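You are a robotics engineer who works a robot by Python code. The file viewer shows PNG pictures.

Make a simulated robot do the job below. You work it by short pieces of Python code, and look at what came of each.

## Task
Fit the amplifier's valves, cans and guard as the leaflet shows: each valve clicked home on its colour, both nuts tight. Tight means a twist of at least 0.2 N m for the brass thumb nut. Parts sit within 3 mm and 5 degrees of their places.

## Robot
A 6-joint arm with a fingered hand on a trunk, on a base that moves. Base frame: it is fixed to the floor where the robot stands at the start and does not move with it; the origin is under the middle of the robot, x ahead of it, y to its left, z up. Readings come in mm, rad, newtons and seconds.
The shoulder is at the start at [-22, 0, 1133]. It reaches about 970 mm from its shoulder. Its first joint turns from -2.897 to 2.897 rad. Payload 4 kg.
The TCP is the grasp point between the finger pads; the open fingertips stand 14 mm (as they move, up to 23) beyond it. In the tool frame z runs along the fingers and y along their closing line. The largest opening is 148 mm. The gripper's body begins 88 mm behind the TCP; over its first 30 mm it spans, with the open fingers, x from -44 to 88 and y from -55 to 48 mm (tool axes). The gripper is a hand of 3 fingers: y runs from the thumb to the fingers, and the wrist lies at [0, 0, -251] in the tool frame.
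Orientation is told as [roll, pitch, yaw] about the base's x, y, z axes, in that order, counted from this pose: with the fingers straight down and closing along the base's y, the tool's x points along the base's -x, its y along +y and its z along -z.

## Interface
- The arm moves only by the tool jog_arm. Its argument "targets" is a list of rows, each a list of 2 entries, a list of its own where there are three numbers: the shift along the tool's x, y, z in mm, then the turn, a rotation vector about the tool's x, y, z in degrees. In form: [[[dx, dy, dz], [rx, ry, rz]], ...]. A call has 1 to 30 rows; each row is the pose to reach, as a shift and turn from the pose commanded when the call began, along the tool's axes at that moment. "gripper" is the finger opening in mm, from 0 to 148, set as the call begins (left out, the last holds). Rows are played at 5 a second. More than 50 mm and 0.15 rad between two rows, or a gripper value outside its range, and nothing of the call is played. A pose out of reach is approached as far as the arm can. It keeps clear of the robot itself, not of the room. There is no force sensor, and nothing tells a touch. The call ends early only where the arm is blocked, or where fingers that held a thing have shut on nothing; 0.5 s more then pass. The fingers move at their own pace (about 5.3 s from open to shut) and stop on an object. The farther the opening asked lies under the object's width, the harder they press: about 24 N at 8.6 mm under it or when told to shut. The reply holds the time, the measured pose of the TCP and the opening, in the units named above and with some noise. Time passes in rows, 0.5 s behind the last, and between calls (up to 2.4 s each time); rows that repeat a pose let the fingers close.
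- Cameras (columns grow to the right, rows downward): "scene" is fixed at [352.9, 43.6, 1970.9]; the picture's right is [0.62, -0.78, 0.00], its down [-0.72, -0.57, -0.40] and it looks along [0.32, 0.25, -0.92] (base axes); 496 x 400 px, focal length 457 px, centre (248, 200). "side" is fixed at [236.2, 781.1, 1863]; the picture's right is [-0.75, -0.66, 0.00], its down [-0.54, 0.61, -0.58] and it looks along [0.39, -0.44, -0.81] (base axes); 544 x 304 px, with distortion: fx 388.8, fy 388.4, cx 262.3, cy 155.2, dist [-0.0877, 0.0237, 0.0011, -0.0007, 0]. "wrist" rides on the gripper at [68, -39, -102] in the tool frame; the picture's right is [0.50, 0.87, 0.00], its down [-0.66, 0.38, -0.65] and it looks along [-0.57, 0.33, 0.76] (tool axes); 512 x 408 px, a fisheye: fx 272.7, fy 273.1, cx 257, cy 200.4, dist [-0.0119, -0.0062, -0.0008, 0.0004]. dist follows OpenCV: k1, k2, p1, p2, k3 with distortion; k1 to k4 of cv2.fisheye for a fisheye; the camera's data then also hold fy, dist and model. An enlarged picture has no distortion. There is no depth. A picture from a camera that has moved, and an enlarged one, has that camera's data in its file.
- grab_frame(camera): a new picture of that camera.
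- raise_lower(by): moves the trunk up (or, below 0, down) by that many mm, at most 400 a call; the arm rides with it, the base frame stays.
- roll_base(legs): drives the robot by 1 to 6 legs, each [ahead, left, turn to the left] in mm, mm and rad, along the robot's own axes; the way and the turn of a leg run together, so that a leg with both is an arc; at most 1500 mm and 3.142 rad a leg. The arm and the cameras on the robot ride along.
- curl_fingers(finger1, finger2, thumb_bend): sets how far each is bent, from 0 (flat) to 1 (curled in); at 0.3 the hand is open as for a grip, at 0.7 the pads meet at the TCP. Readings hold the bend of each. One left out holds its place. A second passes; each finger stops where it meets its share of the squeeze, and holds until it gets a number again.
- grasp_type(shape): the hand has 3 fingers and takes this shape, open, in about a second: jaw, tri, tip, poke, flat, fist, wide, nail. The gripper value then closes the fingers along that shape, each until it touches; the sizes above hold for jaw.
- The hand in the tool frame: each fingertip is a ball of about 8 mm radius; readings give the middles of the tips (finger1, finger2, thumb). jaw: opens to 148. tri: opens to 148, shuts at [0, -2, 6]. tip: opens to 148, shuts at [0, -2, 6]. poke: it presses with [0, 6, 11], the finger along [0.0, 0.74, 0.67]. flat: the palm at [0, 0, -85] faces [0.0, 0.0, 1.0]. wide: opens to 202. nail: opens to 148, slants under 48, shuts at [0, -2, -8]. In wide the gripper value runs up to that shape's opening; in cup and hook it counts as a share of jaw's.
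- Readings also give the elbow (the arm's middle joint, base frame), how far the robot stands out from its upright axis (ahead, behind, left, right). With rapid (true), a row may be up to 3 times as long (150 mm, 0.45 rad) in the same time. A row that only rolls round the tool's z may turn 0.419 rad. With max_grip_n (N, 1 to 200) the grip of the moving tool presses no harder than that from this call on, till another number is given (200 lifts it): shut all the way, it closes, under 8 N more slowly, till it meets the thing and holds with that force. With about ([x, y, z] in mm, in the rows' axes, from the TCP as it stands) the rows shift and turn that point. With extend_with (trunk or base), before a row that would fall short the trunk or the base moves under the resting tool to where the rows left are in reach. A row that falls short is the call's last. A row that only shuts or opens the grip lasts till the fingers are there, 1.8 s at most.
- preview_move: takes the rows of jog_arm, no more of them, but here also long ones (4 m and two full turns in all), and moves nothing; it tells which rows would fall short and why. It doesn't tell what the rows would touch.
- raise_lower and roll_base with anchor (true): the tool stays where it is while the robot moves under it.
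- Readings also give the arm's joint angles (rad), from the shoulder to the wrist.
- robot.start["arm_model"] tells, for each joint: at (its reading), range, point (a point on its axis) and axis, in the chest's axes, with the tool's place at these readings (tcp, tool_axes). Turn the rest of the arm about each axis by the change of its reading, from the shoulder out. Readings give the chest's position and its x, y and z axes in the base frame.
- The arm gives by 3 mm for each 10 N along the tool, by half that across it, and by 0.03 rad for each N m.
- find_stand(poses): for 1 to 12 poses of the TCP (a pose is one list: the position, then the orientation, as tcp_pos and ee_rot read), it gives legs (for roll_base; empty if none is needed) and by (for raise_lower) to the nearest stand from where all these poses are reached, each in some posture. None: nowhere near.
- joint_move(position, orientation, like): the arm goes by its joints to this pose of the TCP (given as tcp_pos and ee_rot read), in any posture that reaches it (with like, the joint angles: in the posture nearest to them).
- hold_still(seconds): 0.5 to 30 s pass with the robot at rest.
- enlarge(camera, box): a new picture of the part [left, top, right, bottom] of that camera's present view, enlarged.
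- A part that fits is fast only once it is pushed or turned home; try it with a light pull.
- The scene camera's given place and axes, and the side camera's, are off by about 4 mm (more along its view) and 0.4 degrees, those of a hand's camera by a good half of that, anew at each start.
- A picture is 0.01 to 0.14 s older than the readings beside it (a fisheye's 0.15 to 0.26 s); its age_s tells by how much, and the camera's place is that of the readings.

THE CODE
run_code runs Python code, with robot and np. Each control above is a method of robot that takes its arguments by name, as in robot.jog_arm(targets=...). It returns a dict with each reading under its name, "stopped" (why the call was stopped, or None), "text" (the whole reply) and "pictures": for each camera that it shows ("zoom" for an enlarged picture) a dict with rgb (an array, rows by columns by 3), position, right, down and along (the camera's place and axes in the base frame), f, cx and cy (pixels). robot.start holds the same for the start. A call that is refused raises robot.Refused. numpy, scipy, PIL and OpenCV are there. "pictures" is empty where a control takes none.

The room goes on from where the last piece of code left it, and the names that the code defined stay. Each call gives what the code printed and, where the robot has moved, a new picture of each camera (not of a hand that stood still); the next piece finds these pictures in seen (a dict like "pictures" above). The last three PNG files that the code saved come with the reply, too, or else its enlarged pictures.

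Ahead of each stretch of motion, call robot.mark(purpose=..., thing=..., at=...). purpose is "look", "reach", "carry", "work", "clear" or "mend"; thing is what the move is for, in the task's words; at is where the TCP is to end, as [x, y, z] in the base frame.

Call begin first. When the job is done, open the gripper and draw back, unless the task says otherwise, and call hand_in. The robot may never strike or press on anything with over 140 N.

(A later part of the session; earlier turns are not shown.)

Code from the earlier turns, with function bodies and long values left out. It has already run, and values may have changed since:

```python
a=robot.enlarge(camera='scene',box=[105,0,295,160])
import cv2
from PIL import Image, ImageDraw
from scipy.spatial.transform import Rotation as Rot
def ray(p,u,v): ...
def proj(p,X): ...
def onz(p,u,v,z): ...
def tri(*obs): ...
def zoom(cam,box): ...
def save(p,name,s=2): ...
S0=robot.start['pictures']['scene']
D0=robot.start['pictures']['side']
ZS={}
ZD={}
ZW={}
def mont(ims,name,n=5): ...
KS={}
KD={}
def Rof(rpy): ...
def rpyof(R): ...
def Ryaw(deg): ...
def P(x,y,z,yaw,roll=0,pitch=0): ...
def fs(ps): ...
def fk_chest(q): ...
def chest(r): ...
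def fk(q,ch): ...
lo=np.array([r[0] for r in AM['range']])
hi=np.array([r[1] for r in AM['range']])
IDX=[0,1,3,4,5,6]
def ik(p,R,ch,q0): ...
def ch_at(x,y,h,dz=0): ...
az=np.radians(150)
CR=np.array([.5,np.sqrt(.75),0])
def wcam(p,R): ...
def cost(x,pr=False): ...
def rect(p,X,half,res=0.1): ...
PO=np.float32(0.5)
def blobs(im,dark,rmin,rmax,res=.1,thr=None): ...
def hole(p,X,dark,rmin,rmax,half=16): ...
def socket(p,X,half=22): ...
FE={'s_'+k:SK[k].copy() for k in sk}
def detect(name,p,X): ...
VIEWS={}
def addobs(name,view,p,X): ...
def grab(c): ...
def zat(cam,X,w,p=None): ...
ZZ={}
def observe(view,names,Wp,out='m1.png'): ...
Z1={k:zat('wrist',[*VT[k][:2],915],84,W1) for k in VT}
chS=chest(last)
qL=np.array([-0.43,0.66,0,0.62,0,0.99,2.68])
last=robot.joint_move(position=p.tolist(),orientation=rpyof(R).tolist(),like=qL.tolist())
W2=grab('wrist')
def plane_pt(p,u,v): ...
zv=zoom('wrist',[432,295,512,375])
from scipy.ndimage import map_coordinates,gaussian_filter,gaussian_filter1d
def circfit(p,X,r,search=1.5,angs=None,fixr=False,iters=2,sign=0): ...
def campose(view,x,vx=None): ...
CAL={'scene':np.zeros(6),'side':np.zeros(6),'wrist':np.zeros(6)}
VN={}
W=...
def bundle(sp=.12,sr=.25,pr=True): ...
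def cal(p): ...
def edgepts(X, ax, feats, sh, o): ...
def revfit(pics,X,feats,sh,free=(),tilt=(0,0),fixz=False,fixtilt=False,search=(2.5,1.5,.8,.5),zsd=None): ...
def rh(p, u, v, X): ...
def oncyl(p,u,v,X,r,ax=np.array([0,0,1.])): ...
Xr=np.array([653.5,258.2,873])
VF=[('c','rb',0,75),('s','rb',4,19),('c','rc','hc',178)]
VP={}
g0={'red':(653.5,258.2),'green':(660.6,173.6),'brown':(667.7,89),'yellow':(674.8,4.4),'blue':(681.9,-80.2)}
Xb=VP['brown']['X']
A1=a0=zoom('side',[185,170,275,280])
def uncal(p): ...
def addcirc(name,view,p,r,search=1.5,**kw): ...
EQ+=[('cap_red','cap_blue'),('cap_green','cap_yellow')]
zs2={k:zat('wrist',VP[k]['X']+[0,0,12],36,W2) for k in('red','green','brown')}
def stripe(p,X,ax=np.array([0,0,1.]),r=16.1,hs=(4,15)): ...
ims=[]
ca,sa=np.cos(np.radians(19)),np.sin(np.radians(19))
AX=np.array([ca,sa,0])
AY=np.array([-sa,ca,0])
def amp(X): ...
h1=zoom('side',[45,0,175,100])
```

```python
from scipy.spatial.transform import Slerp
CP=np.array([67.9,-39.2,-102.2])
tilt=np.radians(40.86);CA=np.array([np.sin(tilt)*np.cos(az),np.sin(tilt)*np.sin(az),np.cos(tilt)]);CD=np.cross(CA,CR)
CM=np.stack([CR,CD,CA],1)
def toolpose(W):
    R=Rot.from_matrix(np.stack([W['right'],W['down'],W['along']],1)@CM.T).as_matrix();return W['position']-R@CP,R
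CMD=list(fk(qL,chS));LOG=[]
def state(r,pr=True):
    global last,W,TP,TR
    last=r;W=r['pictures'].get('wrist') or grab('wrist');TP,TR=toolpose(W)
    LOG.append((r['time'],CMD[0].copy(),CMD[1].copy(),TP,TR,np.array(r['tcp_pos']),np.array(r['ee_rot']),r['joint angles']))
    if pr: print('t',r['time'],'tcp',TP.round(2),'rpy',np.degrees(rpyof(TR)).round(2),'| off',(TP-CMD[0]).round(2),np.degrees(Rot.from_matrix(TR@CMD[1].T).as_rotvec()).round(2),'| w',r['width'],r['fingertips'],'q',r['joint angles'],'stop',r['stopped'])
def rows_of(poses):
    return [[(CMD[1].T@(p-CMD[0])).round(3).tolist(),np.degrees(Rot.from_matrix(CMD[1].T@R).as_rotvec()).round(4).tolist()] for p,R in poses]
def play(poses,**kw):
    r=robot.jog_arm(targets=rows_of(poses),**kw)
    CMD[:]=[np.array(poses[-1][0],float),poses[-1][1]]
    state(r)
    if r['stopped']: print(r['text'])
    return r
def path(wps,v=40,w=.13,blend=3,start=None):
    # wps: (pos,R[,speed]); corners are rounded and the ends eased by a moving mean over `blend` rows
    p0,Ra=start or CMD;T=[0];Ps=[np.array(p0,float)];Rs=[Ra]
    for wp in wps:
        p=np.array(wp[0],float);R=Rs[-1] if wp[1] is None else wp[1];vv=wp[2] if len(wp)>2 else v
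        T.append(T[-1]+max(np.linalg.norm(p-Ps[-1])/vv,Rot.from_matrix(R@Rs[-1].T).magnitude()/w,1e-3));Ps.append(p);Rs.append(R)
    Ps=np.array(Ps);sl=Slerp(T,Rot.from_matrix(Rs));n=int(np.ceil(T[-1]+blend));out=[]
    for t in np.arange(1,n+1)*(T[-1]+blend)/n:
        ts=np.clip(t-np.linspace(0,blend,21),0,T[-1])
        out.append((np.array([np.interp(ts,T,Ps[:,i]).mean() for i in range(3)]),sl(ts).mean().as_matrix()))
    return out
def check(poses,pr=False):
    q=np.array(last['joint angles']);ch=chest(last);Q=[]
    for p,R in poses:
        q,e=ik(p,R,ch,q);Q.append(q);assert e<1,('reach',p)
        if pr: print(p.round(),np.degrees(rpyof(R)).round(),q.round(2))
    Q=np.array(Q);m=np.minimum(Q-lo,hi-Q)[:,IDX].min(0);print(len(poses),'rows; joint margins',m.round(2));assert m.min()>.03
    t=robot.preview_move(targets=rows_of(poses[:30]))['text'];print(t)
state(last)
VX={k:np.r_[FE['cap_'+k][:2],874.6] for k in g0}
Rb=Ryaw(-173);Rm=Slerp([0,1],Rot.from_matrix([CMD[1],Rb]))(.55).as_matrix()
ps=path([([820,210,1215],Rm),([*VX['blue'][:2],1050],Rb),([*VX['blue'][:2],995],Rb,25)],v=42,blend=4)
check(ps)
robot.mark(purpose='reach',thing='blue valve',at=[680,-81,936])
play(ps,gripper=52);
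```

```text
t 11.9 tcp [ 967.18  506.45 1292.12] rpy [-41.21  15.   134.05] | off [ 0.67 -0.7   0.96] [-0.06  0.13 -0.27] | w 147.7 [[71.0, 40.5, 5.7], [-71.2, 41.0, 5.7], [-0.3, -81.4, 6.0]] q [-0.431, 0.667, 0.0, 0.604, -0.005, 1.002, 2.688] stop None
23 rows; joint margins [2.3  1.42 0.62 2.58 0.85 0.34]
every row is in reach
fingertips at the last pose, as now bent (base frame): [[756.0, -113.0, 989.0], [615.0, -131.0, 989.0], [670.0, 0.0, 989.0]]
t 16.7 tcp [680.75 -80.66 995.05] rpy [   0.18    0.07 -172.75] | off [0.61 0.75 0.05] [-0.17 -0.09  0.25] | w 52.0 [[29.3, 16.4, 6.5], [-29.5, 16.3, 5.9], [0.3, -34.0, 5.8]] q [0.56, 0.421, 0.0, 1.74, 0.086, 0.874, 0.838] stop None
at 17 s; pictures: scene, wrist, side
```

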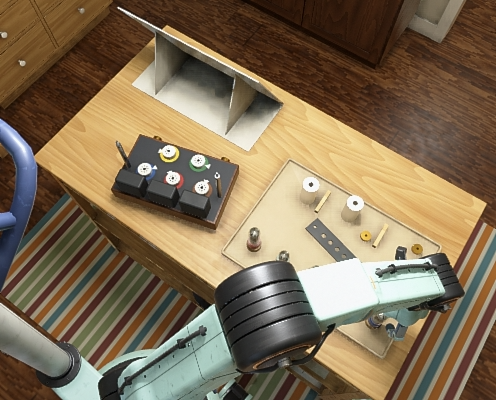

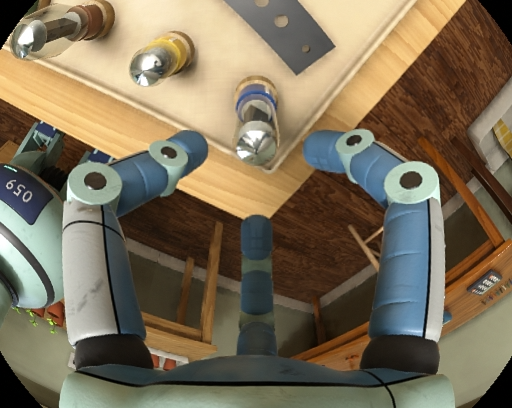

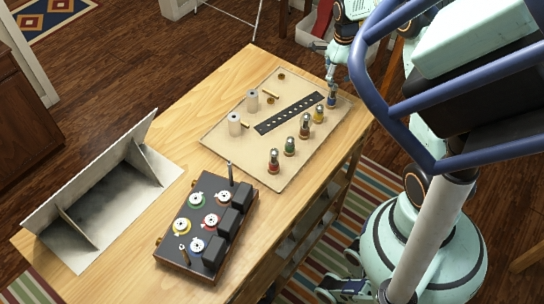

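```python
def zw(X,size):
    d=np.linalg.norm(np.array(X)-W['position']);return zat('wrist',X,max(40,272*size/d),cal(W))
def observe(view,names,out='m1.png'):
    ims=[]
    for n in names:
        p=zw(FE[n],55 if n[:2]=='s_' else 40);ZZ[view,n]=p
        VIEWS.setdefault(view,{k:np.array(p[k]) for k in('position','right','down','along')})
        if n.startswith('cap'): ims.append(addcirc(n,view,p,11.5,1.2,fixr=True));continue
        if n.startswith('post'): ims.append(addcirc(n,view,p,2.03,.9,fixr=True));continue
        pc=cal(p);X,e,im=detect(n,pc,FE[n]);print(n,view,None if X is None else (X-FE[n])[:2],np.round(e,2) if e is not None else e);ims.append(cv2.resize(im,(200,200)))
        if X is not None: addobs(n,view,pc,X)
    mont(ims,out,8)
observe('w3',['cap_blue','cap_yellow','cap_brown','gB'])
bundle()
ims=[];Z3={}
for k in('blue','yellow','brown'):
    VX[k][:2]=FE['cap_'+k][:2];Z3[k]=zw(VX[k]+[0,0,12],60);s=stripe(Z3[k],VX[k]);print(k,s[:3]);ims.append(s[3])
mont(ims,'m2.png',1);mont(list(Z3.values()),'m3.png',3)
def hub(u,v,azd,side,off=10):
    o,d=ray(cal(W),u,v);o=TR.T@(o-TP);d=TR.T@d;a=np.radians(azd);er=np.array([np.cos(a),np.sin(a),0]);n=side*np.array([-np.sin(a),np.cos(a),0]);Q=o+d*(off-o@n)/(d@n);return round(Q@er,1),round(Q[2],1)
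print('f1',hub(408.5,180,30,-1),hub(354,140,30,-1),'thumb',hub(93.5,180.5,-90,1),hub(168.5,153,-90,1))
```

```text
cap_blue w3 [-0.122  1.249] (11.5, 0.42)
cap_yellow w3 [-0.617 -0.087] (11.5, 0.52)
cap_brown w3 [-1.205  0.22 ] (11.5, 0.41)
gB w3 [-1.946  1.055] 2.7
res [('can1', 'side', 0.2), ('gA', 'scene', 0.21), ('gA', 'side', 0.23), ('gB', 'scene', 0.32), ('gB', 'w1', 0.23), ('can1', 'w2', 0.29), ('cap_green', 'w1', 0.2), ('cap_yellow', 'scene', 0.27), ('cap_yellow', 'side', 0.31), ('cap_blue', 'scene', 0.2), ('cap_yellow', 'w3', 0.32), ('gB', 'w3', 0.3)]
cost 83.9 {'scene': array([ 1.355,  0.641,  0.121,  3.885,  1.724, -0.38 ]), 'side': array([ 0.721, -1.289, -1.612, -1.464, -1.181, -2.183]), 'wrist': array([-0.514, -1.591,  0.797,  2.02 ,  0.44 ,  1.644])} sd [0.233 0.767 0.773 0.626 0.515 0.558]
can1 [846.02 229.41 938.2 ] [0.38 0.22 1.24]
can2 [872.4  114.7  938.17] [0.35 0.17 1.24]
cap_blue [679.3  -81.32 956.59] [0.2  0.17 1.19]
cap_brown [665.99  88.44 960.62] [0.21 0.19 1.21]
cap_green [659.38 173.38 926.36] [0.21 0.2  1.21]
cap_red [652.73 258.31 956.5 ] [0.26 0.26 1.19]
cap_yellow [672.8    3.53 926.38] [0.16 0.14 1.21]
gA [789.25 164.32 860.19] [0.3  0.19 1.29]
gB [740.82 -87.53 860.2 ] [0.19 0.2  1.29]
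nut1 [846.99  48.37 872.22] [0.3  0.17 1.28]
nut2 [898.08 -71.84 872.3 ] [0.33 0.22 1.28]
postL [ 607.21  643.44 1027.89] [0.44 0.63 1.1 ]
postR [ 690.82  400.56 1027.88] [0.36 0.37 1.1 ]
s_blue [622.87 598.05 917.2 ] [0.37 0.6  1.18]
s_brown [675.05 446.24 917.23] [0.33 0.43 1.18]
s_green [729.05 505.14 917.22] [0.4  0.47 1.19]
s_red [648.97 522.14 917.2 ] [0.35 0.52 1.18]
s_yellow [701.62 584.86 917.18] [0.42 0.56 1.18]
blue (5.0, 12.8, 38)
yellow (5.1, 11.4, -27)
brown (4.3, 10.4, -57)
f1 (np.float64(56.8), np.float64(-42.7)) (np.float64(48.1), np.float64(-11.5)) thumb (np.float64(60.6), np.float64(-45.1)) (np.float64(43.5), np.float64(-17.6))
at 17 s; pictures: m1.png, m2.png, m3.png
```

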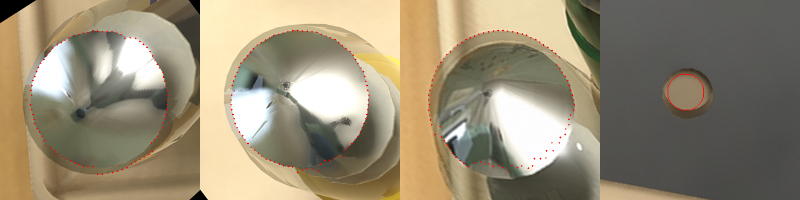

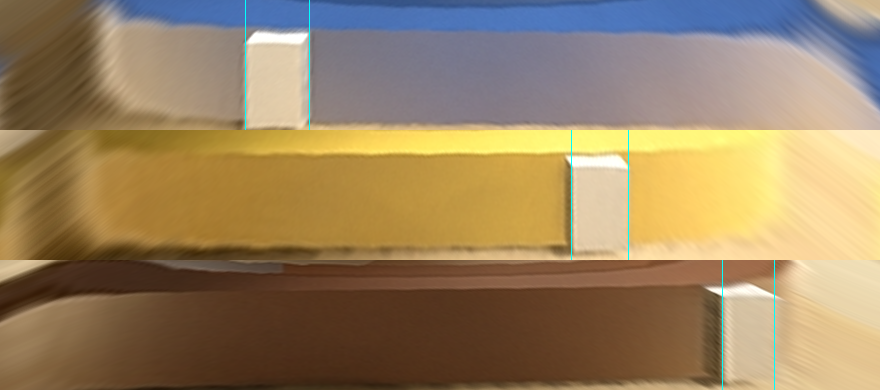

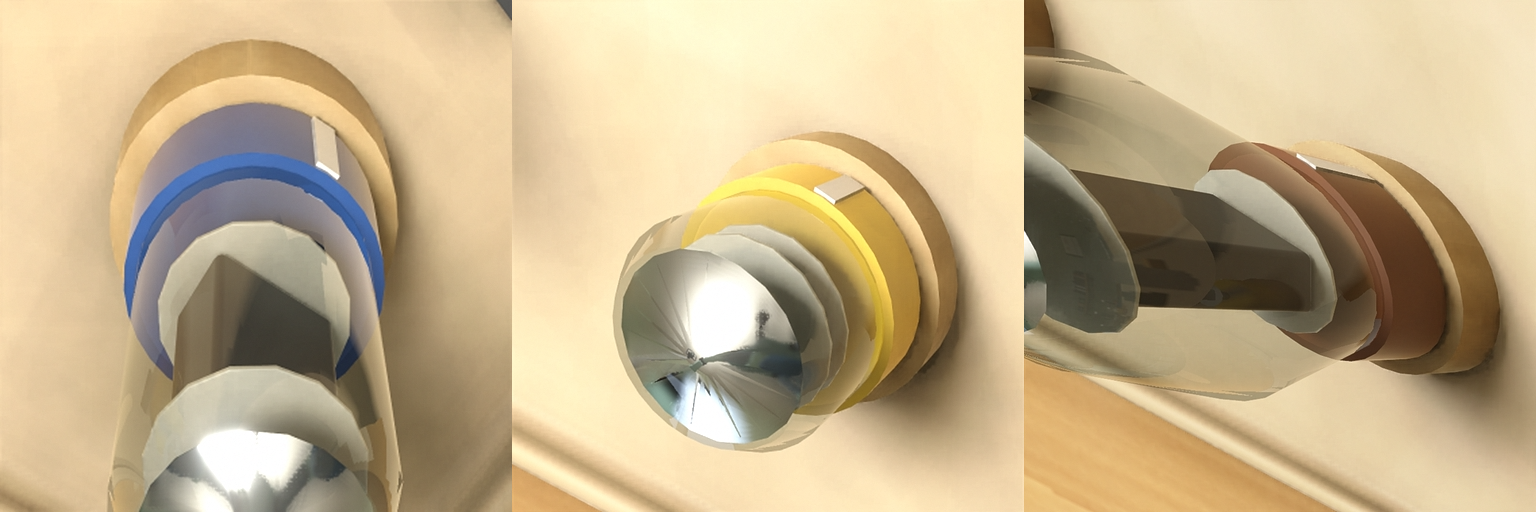

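```python
observe('w3',['cap_blue','cap_yellow','cap_brown','gB'])
for k in('red','brown'): addcirc('cap_'+k,'w1',Z1[k],11.5,.8,fixr=True)
bundle(sp=.15,sr=.4);print(VN)
for k in VX: VX[k]=np.r_[FE['cap_'+k][:2],FE['cap_red'][2]-83]
```

```text
cap_blue w3 [ 0.082 -0.266] (11.5, 0.39)
cap_yellow w3 [ 0.254 -0.23 ] (11.5, 0.68)
cap_brown w3 [-0.421  0.278] (11.5, 0.39)
gB w3 [-0.184  0.348] 2.77
cap_red w1 [-1.153 -0.315] (11.5, 0.91)
cap_brown w1 [-0.529  0.172] (11.5, 0.9)
res [('gA', 'scene', 0.28), ('gB', 'scene', 0.31), ('gB', 'side', 0.21), ('can1', 'w2', 0.22), ('cap_yellow', 'scene', 0.21), ('cap_yellow', 'side', 0.29), ('cap_yellow', 'w3', 0.24), ('gB', 'w3', 0.23)]
cost 67.3 {'scene': array([ 1.441,  0.647,  0.09 ,  3.877,  1.752, -0.214]), 'side': array([ 0.919, -1.887, -1.33 , -1.735, -1.216, -2.097]), 'wrist': array([-0.591, -1.139,  0.563,  2.379,  0.581,  2.082])} sd [0.244 0.823 0.816 0.699 0.554 0.67 ]
can1 [845.97 229.23 938.41] [0.4  0.25 1.27]
can2 [872.33 114.52 938.38] [0.36 0.21 1.27]
cap_blue [679.22 -81.37 956.87] [0.21 0.19 1.23]
cap_brown [665.92  88.33 960.87] [0.21 0.18 1.24]
cap_green [659.36 173.27 926.72] [0.23 0.22 1.26]
cap_red [652.67 258.12 956.79] [0.26 0.29 1.23]
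cap_yellow [672.71   3.49 926.73] [0.18 0.16 1.25]
gA [789.28 164.2  860.43] [0.32 0.23 1.32]
gB [740.7  -87.62 860.42] [0.21 0.22 1.32]
nut1 [846.92  48.24 872.4 ] [0.33 0.2  1.31]
nut2 [897.95 -71.97 872.45] [0.35 0.25 1.31]
postL [ 607.21  643.09 1028.3 ] [0.46 0.67 1.14]
postR [ 690.75  400.32 1028.29] [0.37 0.39 1.15]
s_blue [622.84 597.71 917.66] [0.41 0.64 1.22]
s_brown [675.01 446.   917.66] [0.36 0.46 1.23]
s_green [728.97 504.88 917.67] [0.43 0.5  1.23]
s_red [648.93 521.84 917.66] [0.38 0.55 1.22]
s_yellow [701.55 584.54 917.65] [0.45 0.6  1.23]
{'w0': array([ 0.297, -0.204,  0.119,  0.644,  1.068, -0.11 ]), 'w1': array([-0.317,  0.03 ,  0.008, -0.023, -0.73 ,  2.668]), 'w2': array([-0.017, -0.004,  0.05 , -0.455, -0.207, -2.194]), 'w3': array([ 0.021,  0.155, -0.202, -0.061,  0.106,  0.116])}
at 17 s; pictures: m1.png
```

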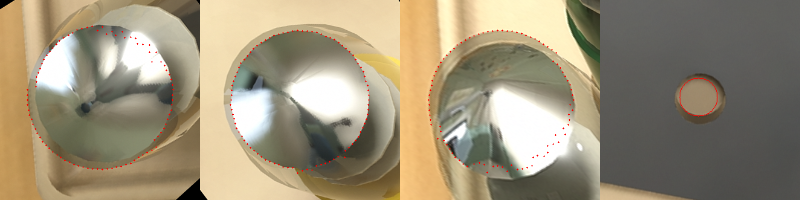

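```python
def circsearch(p,X,r,rng=3.,step=.15):
    im,f=rect(p,X,r+rng+1.5);im=gaussian_filter(im.astype(float),(1.5,1.5,0));gy,gx=np.gradient(im,axis=(0,1));n=im.shape[0]//2
    a=np.radians(np.arange(0,360,4));g=np.arange(-rng,rng+.01,step)*10;U,V=np.meshgrid(g,g)
    uu=np.round(n+U[...,None]+10*r*np.cos(a)).astype(int);vv=np.round(n+V[...,None]+10*r*np.sin(a)).astype(int)
    s=np.sqrt(np.linalg.norm(gx[vv,uu]*np.cos(a)[:,None]+gy[vv,uu]*np.sin(a)[:,None],axis=3)).mean(2);i=np.unravel_index(s.argmax(),s.shape)
    return f(n+U[i],n+V[i])
def addcirc(name,view,p,r,search=None,**kw):
    pc=cal(p);X=circsearch(pc,FE[name],r,3 if r>5 else 1.5);X,e,im=circfit(pc,X,r,.4,iters=2,**kw)
    VIEWS.setdefault(view,{k:np.array(p[k]) for k in('position','right','down','along')})
    if e[1]>.55: addobs(name,view,pc,X)
    print(name,view,(X-FE[name])[:2],e);return cv2.resize(im,(200,200))
observe('w3',['cap_blue','cap_yellow','cap_brown','gB'])
for k in('blue','yellow','brown'):
    pc=cal(ZZ['w3','cap_'+k]);print(k,circfit(pc,circsearch(pc,FE['cap_'+k],11.5),11.5,.5)[:2])
bundle(sp=.15,sr=.4,pr=False);print(VN)
bundle(sp=.7,sr=1.5,pr=True);print(VN)
print({k:v for k,v in ZZ['w3','cap_brown'].items() if k!='rgb'})
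```

```text
cap_blue w3 [0.682 0.781] (11.5, 0.59)
cap_yellow w3 [ 0.205 -0.206] (11.5, 0.78)
cap_brown w3 [ 0.539 -1.355] (11.5, 0.6)
gB w3 [-0.155  0.289] 2.74
blue (array([679.852, -80.636, 956.867]), (11.38, 0.93))
yellow (array([672.905,   3.332, 926.728]), (11.39, 0.97))
brown (array([666.433,  87.028, 960.867]), (11.35, 0.94))
res [('gA', 'scene', 0.29), ('gB', 'scene', 0.25), ('gB', 'side', 0.25), ('can1', 'w2', 0.3), ('cap_yellow', 'side', 0.21), ('cap_blue', 'side', 0.25)]
cost 76.8 {'scene': array([ 0.598, -0.411,  0.12 ,  2.927,  2.44 , -0.53 ]), 'side': array([ 0.62 , -1.309, -0.998, -1.31 , -0.992, -2.464]), 'wrist': array([-0.261, -0.635,  0.277,  3.347, -0.194,  2.204])} sd [0.224 0.817 0.87  0.667 0.511 0.688]
{'w0': array([ 0.35 , -0.247,  0.079,  0.548,  1.306, -0.106]), 'w1': array([-0.394, -0.043,  0.158,  0.085, -0.471,  2.315]), 'w2': array([-0.025,  0.002,  0.063, -0.502, -0.189, -2.768]), 'w3': array([ 0.035,  0.355, -0.741, -0.081, -0.095,  0.141])}
res [('gA', 'scene', 0.28), ('gB', 'scene', 0.25), ('gB', 'side', 0.3)]
cost 28.8 {'scene': array([ 0.785, -0.03 ,  0.523,  3.006,  2.625, -0.277]), 'side': array([ 1.14 , -2.03 ,  0.152, -1.571, -1.101, -2.218]), 'wrist': array([-0.314, -0.659,  0.425,  2.691,  0.23 ,  2.574])} sd [0.525 1.306 1.495 1.108 1.076 1.39 ]
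can1 [845.89 228.78 938.32] [0.83 0.61 2.22]
can2 [872.28 114.07 938.3 ] [0.81 0.57 2.22]
cap_blue [679.24 -81.55 956.86] [0.55 0.52 2.16]
cap_brown [665.9   88.04 960.97] [0.55 0.48 2.15]
cap_green [659.32 172.9  926.87] [0.58 0.54 2.2 ]
cap_red [652.7  257.69 956.84] [0.62 0.62 2.16]
cap_yellow [672.55   3.28 926.92] [0.54 0.47 2.2 ]
gA [789.3  163.72 860.27] [0.73 0.56 2.33]
gB [740.77 -88.17 860.22] [0.62 0.58 2.33]
nut1 [846.89  47.79 872.3 ] [0.76 0.56 2.32]
nut2 [897.93 -72.44 872.32] [0.82 0.66 2.32]
postL [ 607.15  642.23 1028.47] [0.96 1.25 2.06]
postR [ 690.61  399.81 1028.45] [0.77 0.81 2.06]
s_blue [622.75 596.82 917.89] [0.92 1.18 2.22]
s_brown [674.93 445.34 917.85] [0.8  0.9  2.22]
s_green [728.8  504.16 917.88] [0.92 0.98 2.22]
s_red [648.84 521.08 917.87] [0.86 1.03 2.22]
s_yellow [701.37 583.7  917.88] [0.97 1.13 2.22]
{'w0': array([ 0.615, -0.445,  0.243,  0.824,  0.299,  0.284]), 'w1': array([-0.677, -0.225,  0.126,  0.601, -1.017,  2.711]), 'w2': array([-0.099, -0.084,  0.535, -1.33 ,  0.673, -4.018]), 'w3': array([ 0.116,  0.763, -1.074,  0.191,  0.041,  0.46 ])}
{'position': array([ 743. ,  -32.9, 1097.2]), 'right': array([ 0.605, -0.796,  0.003]), 'down': array([-0.603, -0.456,  0.655]), 'along': array([-0.52 , -0.398, -0.756]), 'f': 351.3, 'cx': 753.0, 'cy': 753.0, 'age_s': 0.189}
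at 17 s; pictures: m1.png
```

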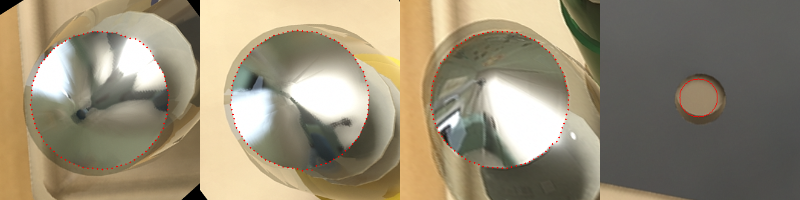

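```python
def state(r,pr=True):
    global last,W,TP,TR,TM
    last=r;W=r['pictures'].get('wrist') or grab('wrist');TP,TR=toolpose(W);TM=(TP+np.array(r['tcp_pos']))/2
    LOG.append((r['time'],CMD[0].copy(),CMD[1].copy(),TP,TR,np.array(r['tcp_pos']),np.array(r['ee_rot']),r['joint angles']))
    ro=lambda R:np.degrees(Rot.from_matrix(R@CMD[1].T).as_rotvec()).round(2)
    if pr: print('t',r['time'],'cmd',CMD[0].round(2),np.degrees(rpyof(CMD[1])).round(2),'| off cam',(TP-CMD[0]).round(1),ro(TR),'read',(r['tcp_pos']-CMD[0]).round(1),ro(Rof(r['ee_rot'])),'\n   w',r['width'],r['fingertips'],'q',r['joint angles'],'stop',r['stopped'])
state(last)
pg=np.array([678.7,-82.0,935.])
play(path([(pg,None)],v=22,blend=2))
play([tuple(CMD)]*2,gripper=0,max_grip_n=24);print(last['text'])
```

```text
t 16.7 cmd [680.13 -81.41 995.  ] [   0.    0. -173.] | off cam [0.6 0.7 0. ] [-0.17 -0.09  0.25] read [-0.3  0.9 -0.4] [-0.26 -0.21  0.14] 
   w 52.0 [[29.3, 16.4, 6.5], [-29.5, 16.3, 5.9], [0.3, -34.0, 5.8]] q [0.56, 0.421, 0.0, 1.74, 0.086, 0.874, 0.838] stop None
t 18.0 cmd [678.7 -82.  935. ] [   0.    0. -173.] | off cam [-0.9 -0.5 -1.9] [-0.09 -0.02  0.17] read [ 0.1  0.3 -1.1] [-0.16 -0.08  0.14] 
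   w 52.0 [[29.3, 16.4, 6.5], [-29.5, 16.3, 5.9], [0.3, -34.0, 5.8]] q [0.557, 0.518, 0.0, 1.78, 0.096, 0.738, 0.826] stop None
t 19.8 cmd [678.7 -82.  935. ] [   0.    0. -173.] | off cam [-0.9 -0.6 -1.6] [-0.11 -0.08  0.17] read [ 0.2  0.2 -0.9] [-0.15 -0.19  0.14] 
   w 25.8 [[17.3, 10.2, 5.4], [-16.7, 8.9, 5.2], [-0.2, -17.7, 5.2]] q [0.557, 0.517, 0.0, 1.78, 0.096, 0.737, 0.824] stop None
time: 19.8
tcp_pos: [678.9, -81.8, 934.1]
ee_rot: [0.003, 0.003, -3.017]
width: 25.8
shape: jaw
bend: [0.64, 0.64, 0.64]
fingertips: [[17.3, 10.2, 5.4], [-16.7, 8.9, 5.2], [-0.2, -17.7, 5.2]]
joint angles: [0.557, 0.517, 0.0, 1.78, 0.096, 0.737, 0.824]
elbow: [465.4, 67.4, 1417.6]
joints allow a turn about the tool's z of: [2.094, -3.84]
trunk travel left (down, up): [-282.0, 35.0]
robot x, y, heading: [264.4, 180.2, 0.01]
stands out: [503.0, 272.0, 337.0, 324.0]
chest position: [211.5, 182.1, 1137.2]
chest axes: [[0.9923, 0.0045, -0.1241], [-0.0046, 1.0, 0.0], [0.1241, 0.0006, 0.9923]]
at 20 s; pictures: scene, wrist, side
```

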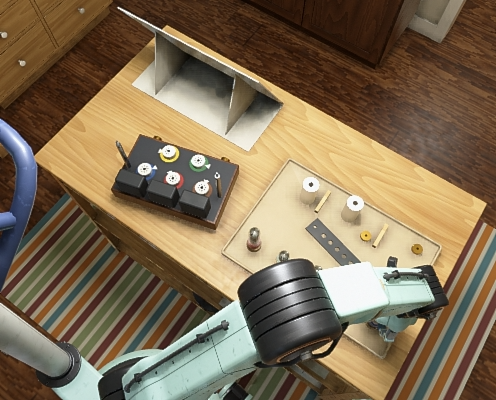

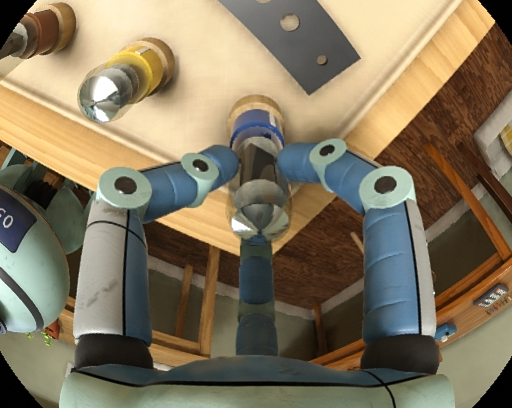

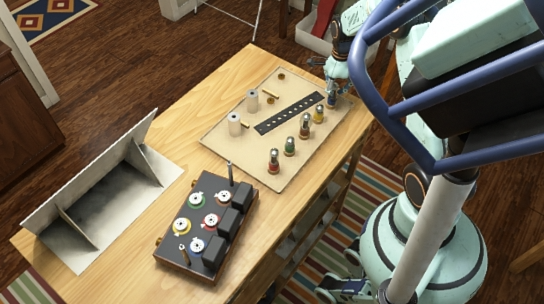

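```python
VF=[('c','rb',0,60),('s','rb',6,20),('c','rb','hb',70),('c','rc','hc',178)]
SH=dict(rb=15.8,hb=21,rc=11.42,hc=83)
zb=zw(VX['blue']+[0,0,10],45);zc=zw(VX['blue']+[0,0,83],35)
f=revfit([zb,zc],VX['blue'],[VF[:3],VF[3:]],SH,free=('hb',),search=(3,2,1.5,.8,.5));print(f['X'],f['tilt'],f['sh'],f['q'])
s=stripe(zb,f['X'],f['ax']);print(s[:3])
zd=zat('side',VX['blue']+[0,0,40],84)
f2=revfit([zd],VX['blue'],VF,SH,fixz=True,search=(3,2,1.5,.8,.5));print(f2['X'],f2['tilt'],f2['sh'],f2['q'])
mont(f['ims']+f2['ims'],'m1.png',3)
```

```text
[676.841 -83.705 871.372] [0.341 0.096] {'rb': 15.8, 'hb': 20.53, 'rc': 11.42, 'hc': 83.0} [0.61, 0.27]
(3.8, 13.6, 38)
[678.824 -82.156 873.79 ] [ 0.896 -2.119] {'rb': 15.8, 'hb': 21.0, 'rc': 11.42, 'hc': 83.0} [0.51]
at 20 s; pictures: m1.png
```

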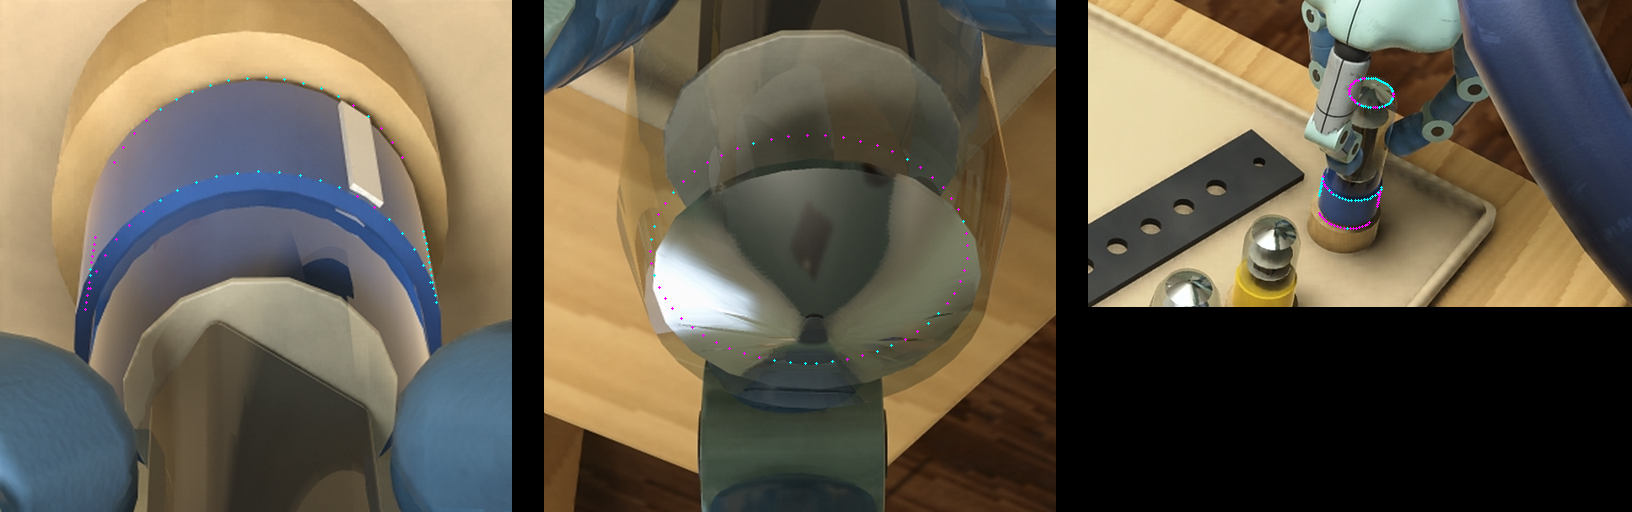

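```python
KEY=dict(yellow=109,green=-71,blue=-26,red=64,brown=19)
s=FE['s_blue'];Rp=Ryaw(-203)
ps=path([([pg[0],pg[1],960],None,15),([pg[0],pg[1],1075],None),([s[0],s[1],1075],Rp),([s[0],s[1],1002],None,28)],v=46,blend=3)
check(ps)
robot.mark(purpose='carry',thing='blue valve',at=[623,597,979])
play(ps);
```

```text
25 rows; joint margins [2.01 1.5  0.58 2.75 0.9  0.12]
every row is in reach
fingertips at the last pose, as now bent (base frame): [[634.0, 581.0, 997.0], [604.0, 595.0, 997.0], [630.0, 613.0, 997.0]]
t 25.1 cmd [ 622.75  596.82 1002.  ] [  0.   0. 157.] | off cam [-0.2 -1.4 -0.3] [0.04 0.19 0.21] read [-1.1 -1.4 -1.6] [0.04 0.23 0.28] 
   w 25.8 [[17.3, 10.2, 5.4], [-15.8, 10.1, 5.3], [-0.2, -17.7, 5.2]] q [-0.845, 0.557, 0.0, 1.513, -0.106, 0.993, 2.871] stop None
at 25 s; pictures: scene, wrist, side
```

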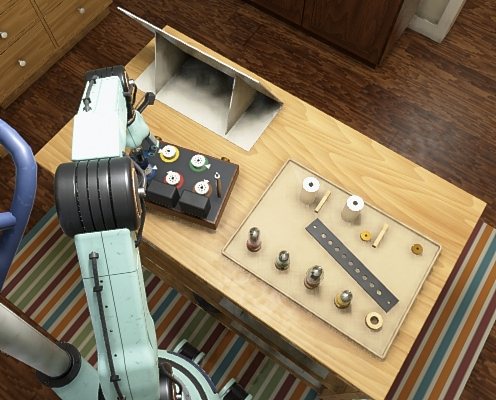

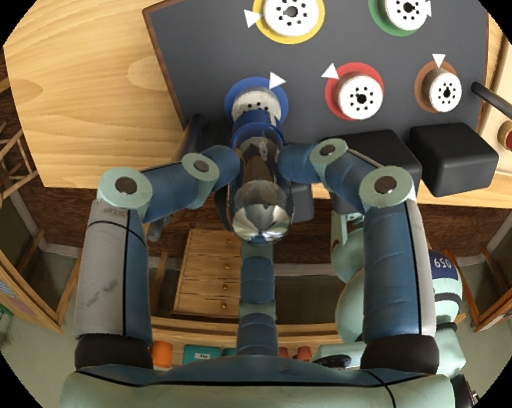

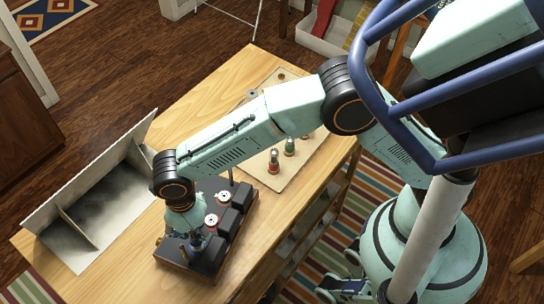

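```python
observe('w4',['s_red','s_brown','s_yellow','s_green'],'m2.png')
bundle(sp=.7,sr=1.5);print(VN['w4'])
CURV=['w4']
def cal(p):
    if p.get('cal'): return p
    cam='scene' if np.allclose(p['position'],S0['position']) else 'side' if np.allclose(p['position'],D0['position']) else 'wrist'
    vx=None
    if cam=='wrist':
        for v in VN:
            if np.allclose(VIEWS[v]['position'],p['position'],atol=1e-6,rtol=0): vx=VN[v]
    o,A=campose(p,CAL[cam],vx);q=dict(p);q.update(position=o,right=A[:,0],down=A[:,1],along=A[:,2],cal=cam);return q
Xg=TM-[0,0,60.5]
zb=zw(Xg+[0,0,2],55);zc=zw(Xg+[0,0,83],35);zs=zat('scene',Xg+[0,0,20],60);zd=zat('side',Xg+[0,0,20],80)
mont([zb,zc,zs,zd],'m1.png',2);save(np.array(Image.open('m1.png')),'m1.png',2)
```

```text
s_red w4 [0.289 0.051] [ 8.61 19.02  8.  ]
s_brown w4 [0.003 0.916] [ 8.61 19.    8.  ]
s_yellow w4 [-0.249 -0.698] [ 8.61 19.    8.  ]
s_green w4 [-0.584  0.177] [ 8.62 19.02  8.  ]
res [('gA', 'scene', 0.3), ('gB', 'scene', 0.25), ('gB', 'side', 0.29)]
cost 31.6 {'scene': array([ 0.773, -0.526,  0.475,  2.464,  2.761, -0.52 ]), 'side': array([ 1.373, -2.529,  0.466, -1.542, -0.949, -2.629]), 'wrist': array([-0.447,  0.161, -0.357,  2.945,  0.607,  2.556])} sd [0.472 0.963 1.082 1.069 0.99  1.205]
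can1 [845.55 228.49 939.04] [0.58 0.51 1.5 ]
can2 [871.97 113.86 939.02] [0.6  0.52 1.5 ]
cap_blue [679.11 -81.67 957.66] [0.51 0.51 1.46]
cap_brown [665.74  87.83 961.75] [0.45 0.42 1.46]
cap_green [659.13 172.61 927.68] [0.45 0.41 1.48]
cap_red [652.49 257.35 957.63] [0.46 0.44 1.46]
cap_yellow [672.4    3.1  927.72] [0.47 0.45 1.48]
gA [789.03 163.44 861.04] [0.55 0.48 1.55]
gB [740.63 -88.33 860.99] [0.56 0.56 1.55]
nut1 [846.61  47.59 873.06] [0.6  0.53 1.55]
nut2 [897.66 -72.57 873.07] [0.68 0.63 1.55]
postL [ 606.91  641.6  1029.1 ] [0.71 0.76 1.42]
postR [ 690.37  399.4  1029.09] [0.54 0.53 1.42]
s_blue [622.5  596.2  918.54] [0.67 0.72 1.49]
s_brown [674.67 444.86 918.51] [0.57 0.57 1.49]
s_green [728.48 503.64 918.54] [0.63 0.63 1.49]
s_red [648.59 520.53 918.53] [0.62 0.63 1.49]
s_yellow [701.05 583.09 918.54] [0.68 0.7  1.49]
[-0.299  0.78  -1.    -0.297  0.627  0.122]
at 25 s; pictures: m2.png
```

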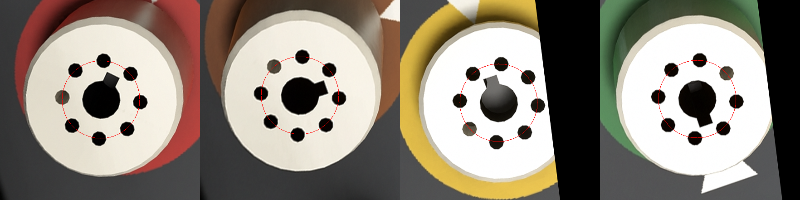

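View /workdir/runs/start0/m1.png

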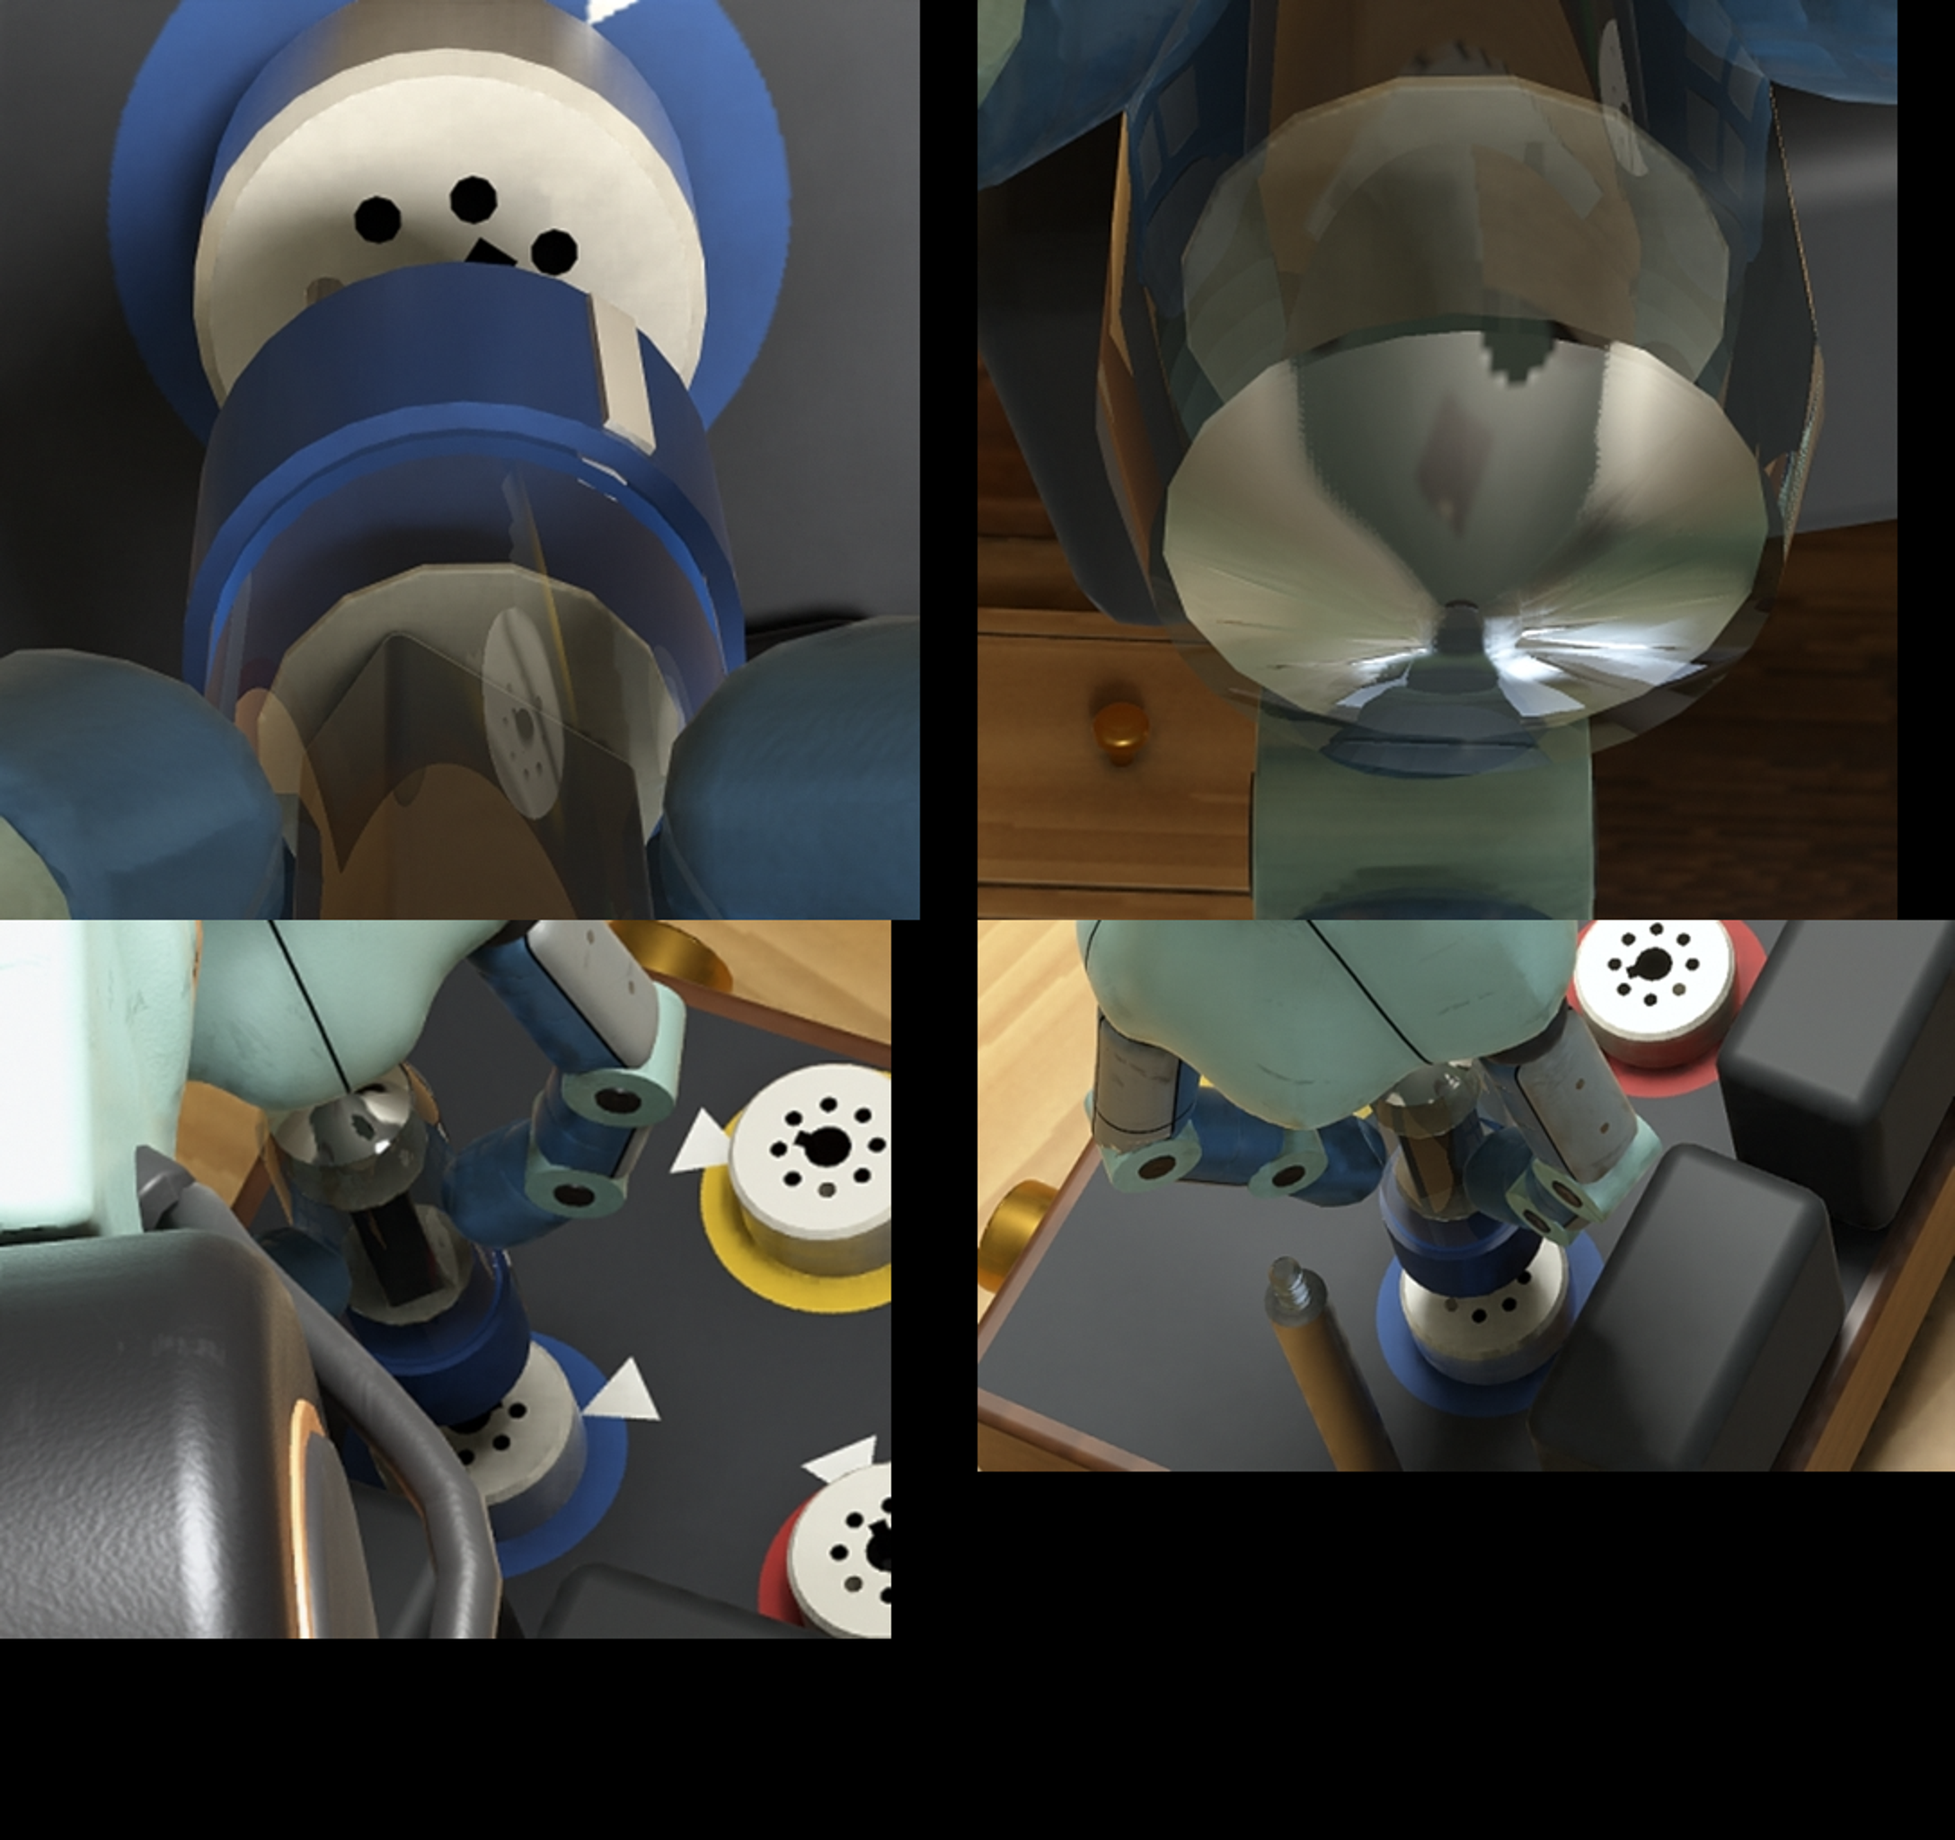

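```python
from scipy.optimize import differential_evolution
import itertools,os
_cnt=itertools.count()
_mont=mont
def show(ims,n=3): _mont(ims,'v%03d.png'%next(_cnt),n)
def mont(ims,name,n=5): show(ims,n)
def globalfit(pics,X,fl,sh,rng=(4,4,4,5,5),tilt=(0,0)):
    pics=[cal(p) for p in pics];G=[]
    for p in pics:
        sc=p['f']/((X-p['position'])@p['along']);sg=max(1,.3*sc);im=gaussian_filter(np.sqrt(p['rgb'].astype(float)),(sg,sg,0));gy,gx=np.gradient(im,axis=(0,1));G.append((gx*sg,gy*sg))
    def sc(x):
        ax=np.array([np.tan(np.radians(x[3])),np.tan(np.radians(x[4])),1]);ax/=np.linalg.norm(ax);s=0
        for p,(gx,gy),ft in zip(pics,G,fl):
            Pp,T=edgepts(x[:3],ax,ft,sh,p['position']);uv=proj(p,Pp);t=proj(p,Pp+.1*T)-uv;t/=np.linalg.norm(t,axis=1)[:,None]
            u=np.clip(uv[:,0].astype(int),0,gx.shape[1]-1);v=np.clip(uv[:,1].astype(int),0,gx.shape[0]-1)
            s+=np.sqrt(np.linalg.norm(gx[v,u]*t[:,1:2]-gy[v,u]*t[:,0:1],axis=1)).mean()
        return -s
    x0=np.r_[X,tilt];s=differential_evolution(sc,list(zip(x0-rng,x0+rng)),popsize=12,maxiter=45,tol=1e-3,polish=False,seed=1)
    return s.x
def fullfit(pics,X,fl,sh,free=(),rng=(4,4,4,5,5),tilt=(0,0),**kw):
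    x=globalfit(pics,np.array(X,float),fl,sh,rng,tilt);f=revfit(pics,x[:3],fl,sh,free=free,tilt=x[3:5],search=(.9,.6,.45),**kw)
    print('fit',f['X'].round(2),'tilt',f['tilt'].round(2),f['sh'],f['q']);return f
SH=dict(rb=15.75,hb=20.5,rc=11.42,hc=83)
f=fullfit([zb,zc,zs,zd],Xg,[VF[:3],VF[3:],VF,VF],SH,free=('rb','hb','rc','hc'))
s=stripe(zb,f['X'],f['ax']);print(s[:3],f['X']-FE['s_blue'])
show(f['ims'],2);show([s[3]])
```

```text
fit [621.91 595.59 946.41] tilt [ 0.03 -0.95] {'rb': 16.08, 'hb': 18.92, 'rc': 11.55, 'hc': 81.57} [0.91, 0.9, 0.2, 0.39]
(-28.1, 12.0, 7) [-0.594 -0.607 27.873]
at 25 s; pictures: v000.png, v001.png
```

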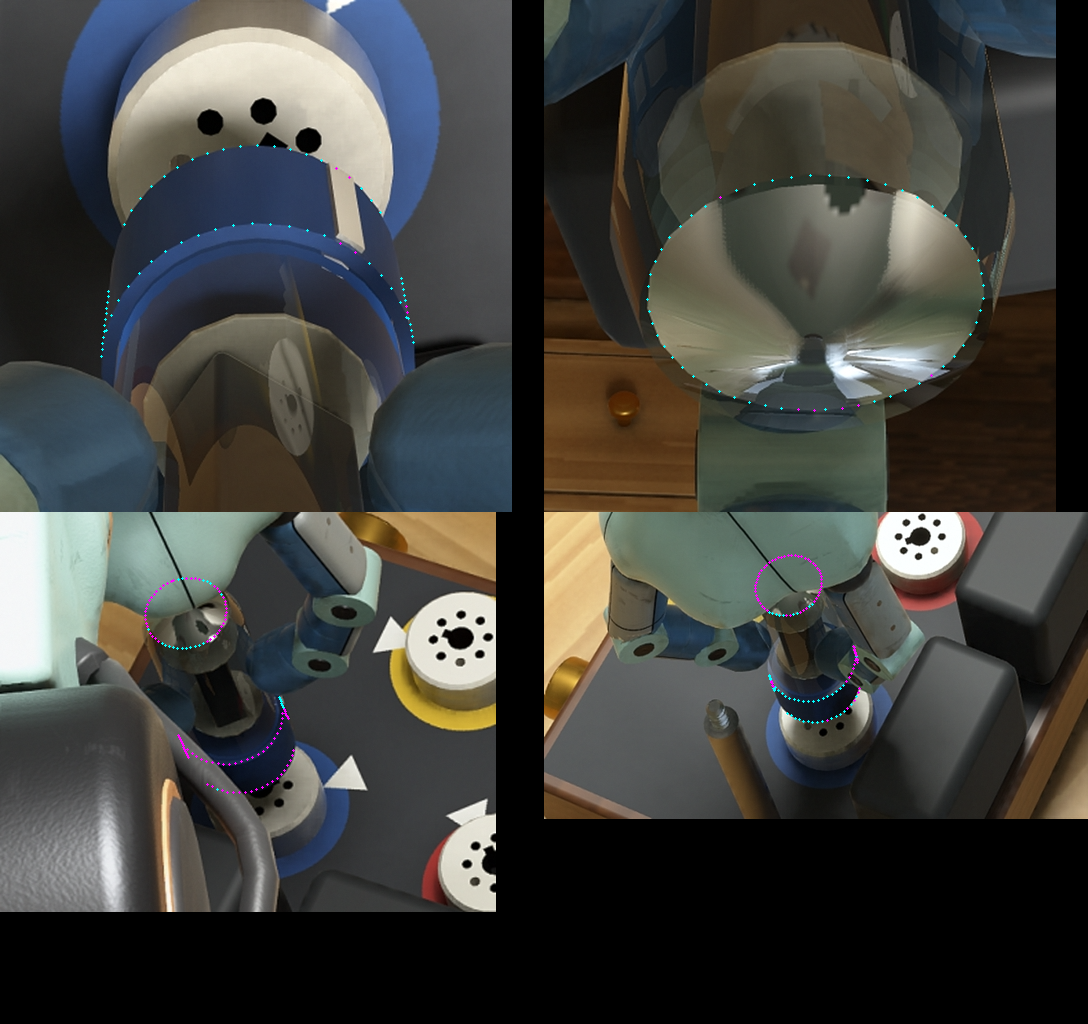

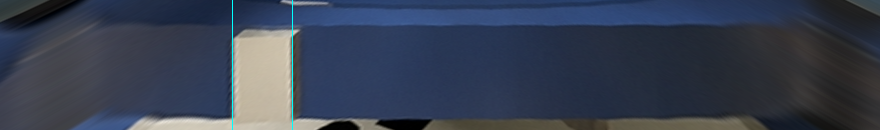

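```python
print(zb['age_s'],zs['age_s'],zd['age_s'])
f1=fullfit([zs,zd],Xg,[VF[:3],VF[:3]],SH,rng=(5,5,7,4,4))
f2=fullfit([zb,zc],Xg,[VF[:3],VF[3:]],SH,rng=(5,5,7,4,4))
f3=fullfit([zb,zs,zd],Xg,[VF[:2],VF[:1],VF[:1]],SH,rng=(5,5,7,2,2),free=('rb',))
show(f1['ims']+f2['ims']+f3['ims'],4)
for cam in('scene','side'):
    for k in('s_red','s_brown'):
        X,e,im=socket(cal(zat(cam,FE[k],45)),FE[k]);print(cam,k,X-FE[k])
```

```text
0.182 0.103 0.11
fit [622.5  595.41 944.74] tilt [-1.39  0.35] {'rb': 15.75, 'hb': 20.5, 'rc': 11.42, 'hc': 83.0} [0.36, 0.69]
fit [622.53 595.9  945.82] tilt [ 0.18 -1.06] {'rb': 15.75, 'hb': 20.5, 'rc': 11.42, 'hc': 83.0} [0.52, 0.88]
fit [622.08 595.54 946.4 ] tilt [-1.74 -0.93] {'rb': 16.11, 'hb': 20.5, 'rc': 11.42, 'hc': 83.0} [0.91, 0.2, 0.75]
scene s_red [0.062 0.058 0.   ]
scene s_brown [0.061 0.047 0.   ]
side s_red [ 0.088 -0.005  0.   ]
side s_brown [ 0.088 -0.066  0.   ]
at 25 s; pictures: none, as the robot has not moved
```

```python
def show(ims,n=3):
    nm='v%03d.png'%next(_cnt);_mont(ims,nm,n);im=Image.open(nm)
    if max(im.size)>1900: s=1900/max(im.size);im.resize((int(im.width*s),int(im.height*s)),Image.LANCZOS).save(nm)
def gam(im,g=.6): return (255*(im/255.)**g).astype(np.uint8)
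zs=zat('scene',Xg+[0,0,25],34);zd=zat('side',Xg+[0,0,25],50)
f3=fullfit([zb,zs,zd],Xg,[VF[:3],VF[:3],VF[:3]],dict(SH,rb=16.1,hb=19),rng=(5,5,7,2,2),free=('rb','hb'))
show([cv2.resize(gam(i),None,fx=1.7,fy=1.7) for i in f3['ims'][1:]],2)
```

```text
fit [621.8  595.54 946.15] tilt [ 0.1  -0.89] {'rb': 16.12, 'hb': 19.1, 'rc': 11.42, 'hc': 83.0} [0.91, 0.48, 0.63]
at 25 s; pictures: v003.png
```

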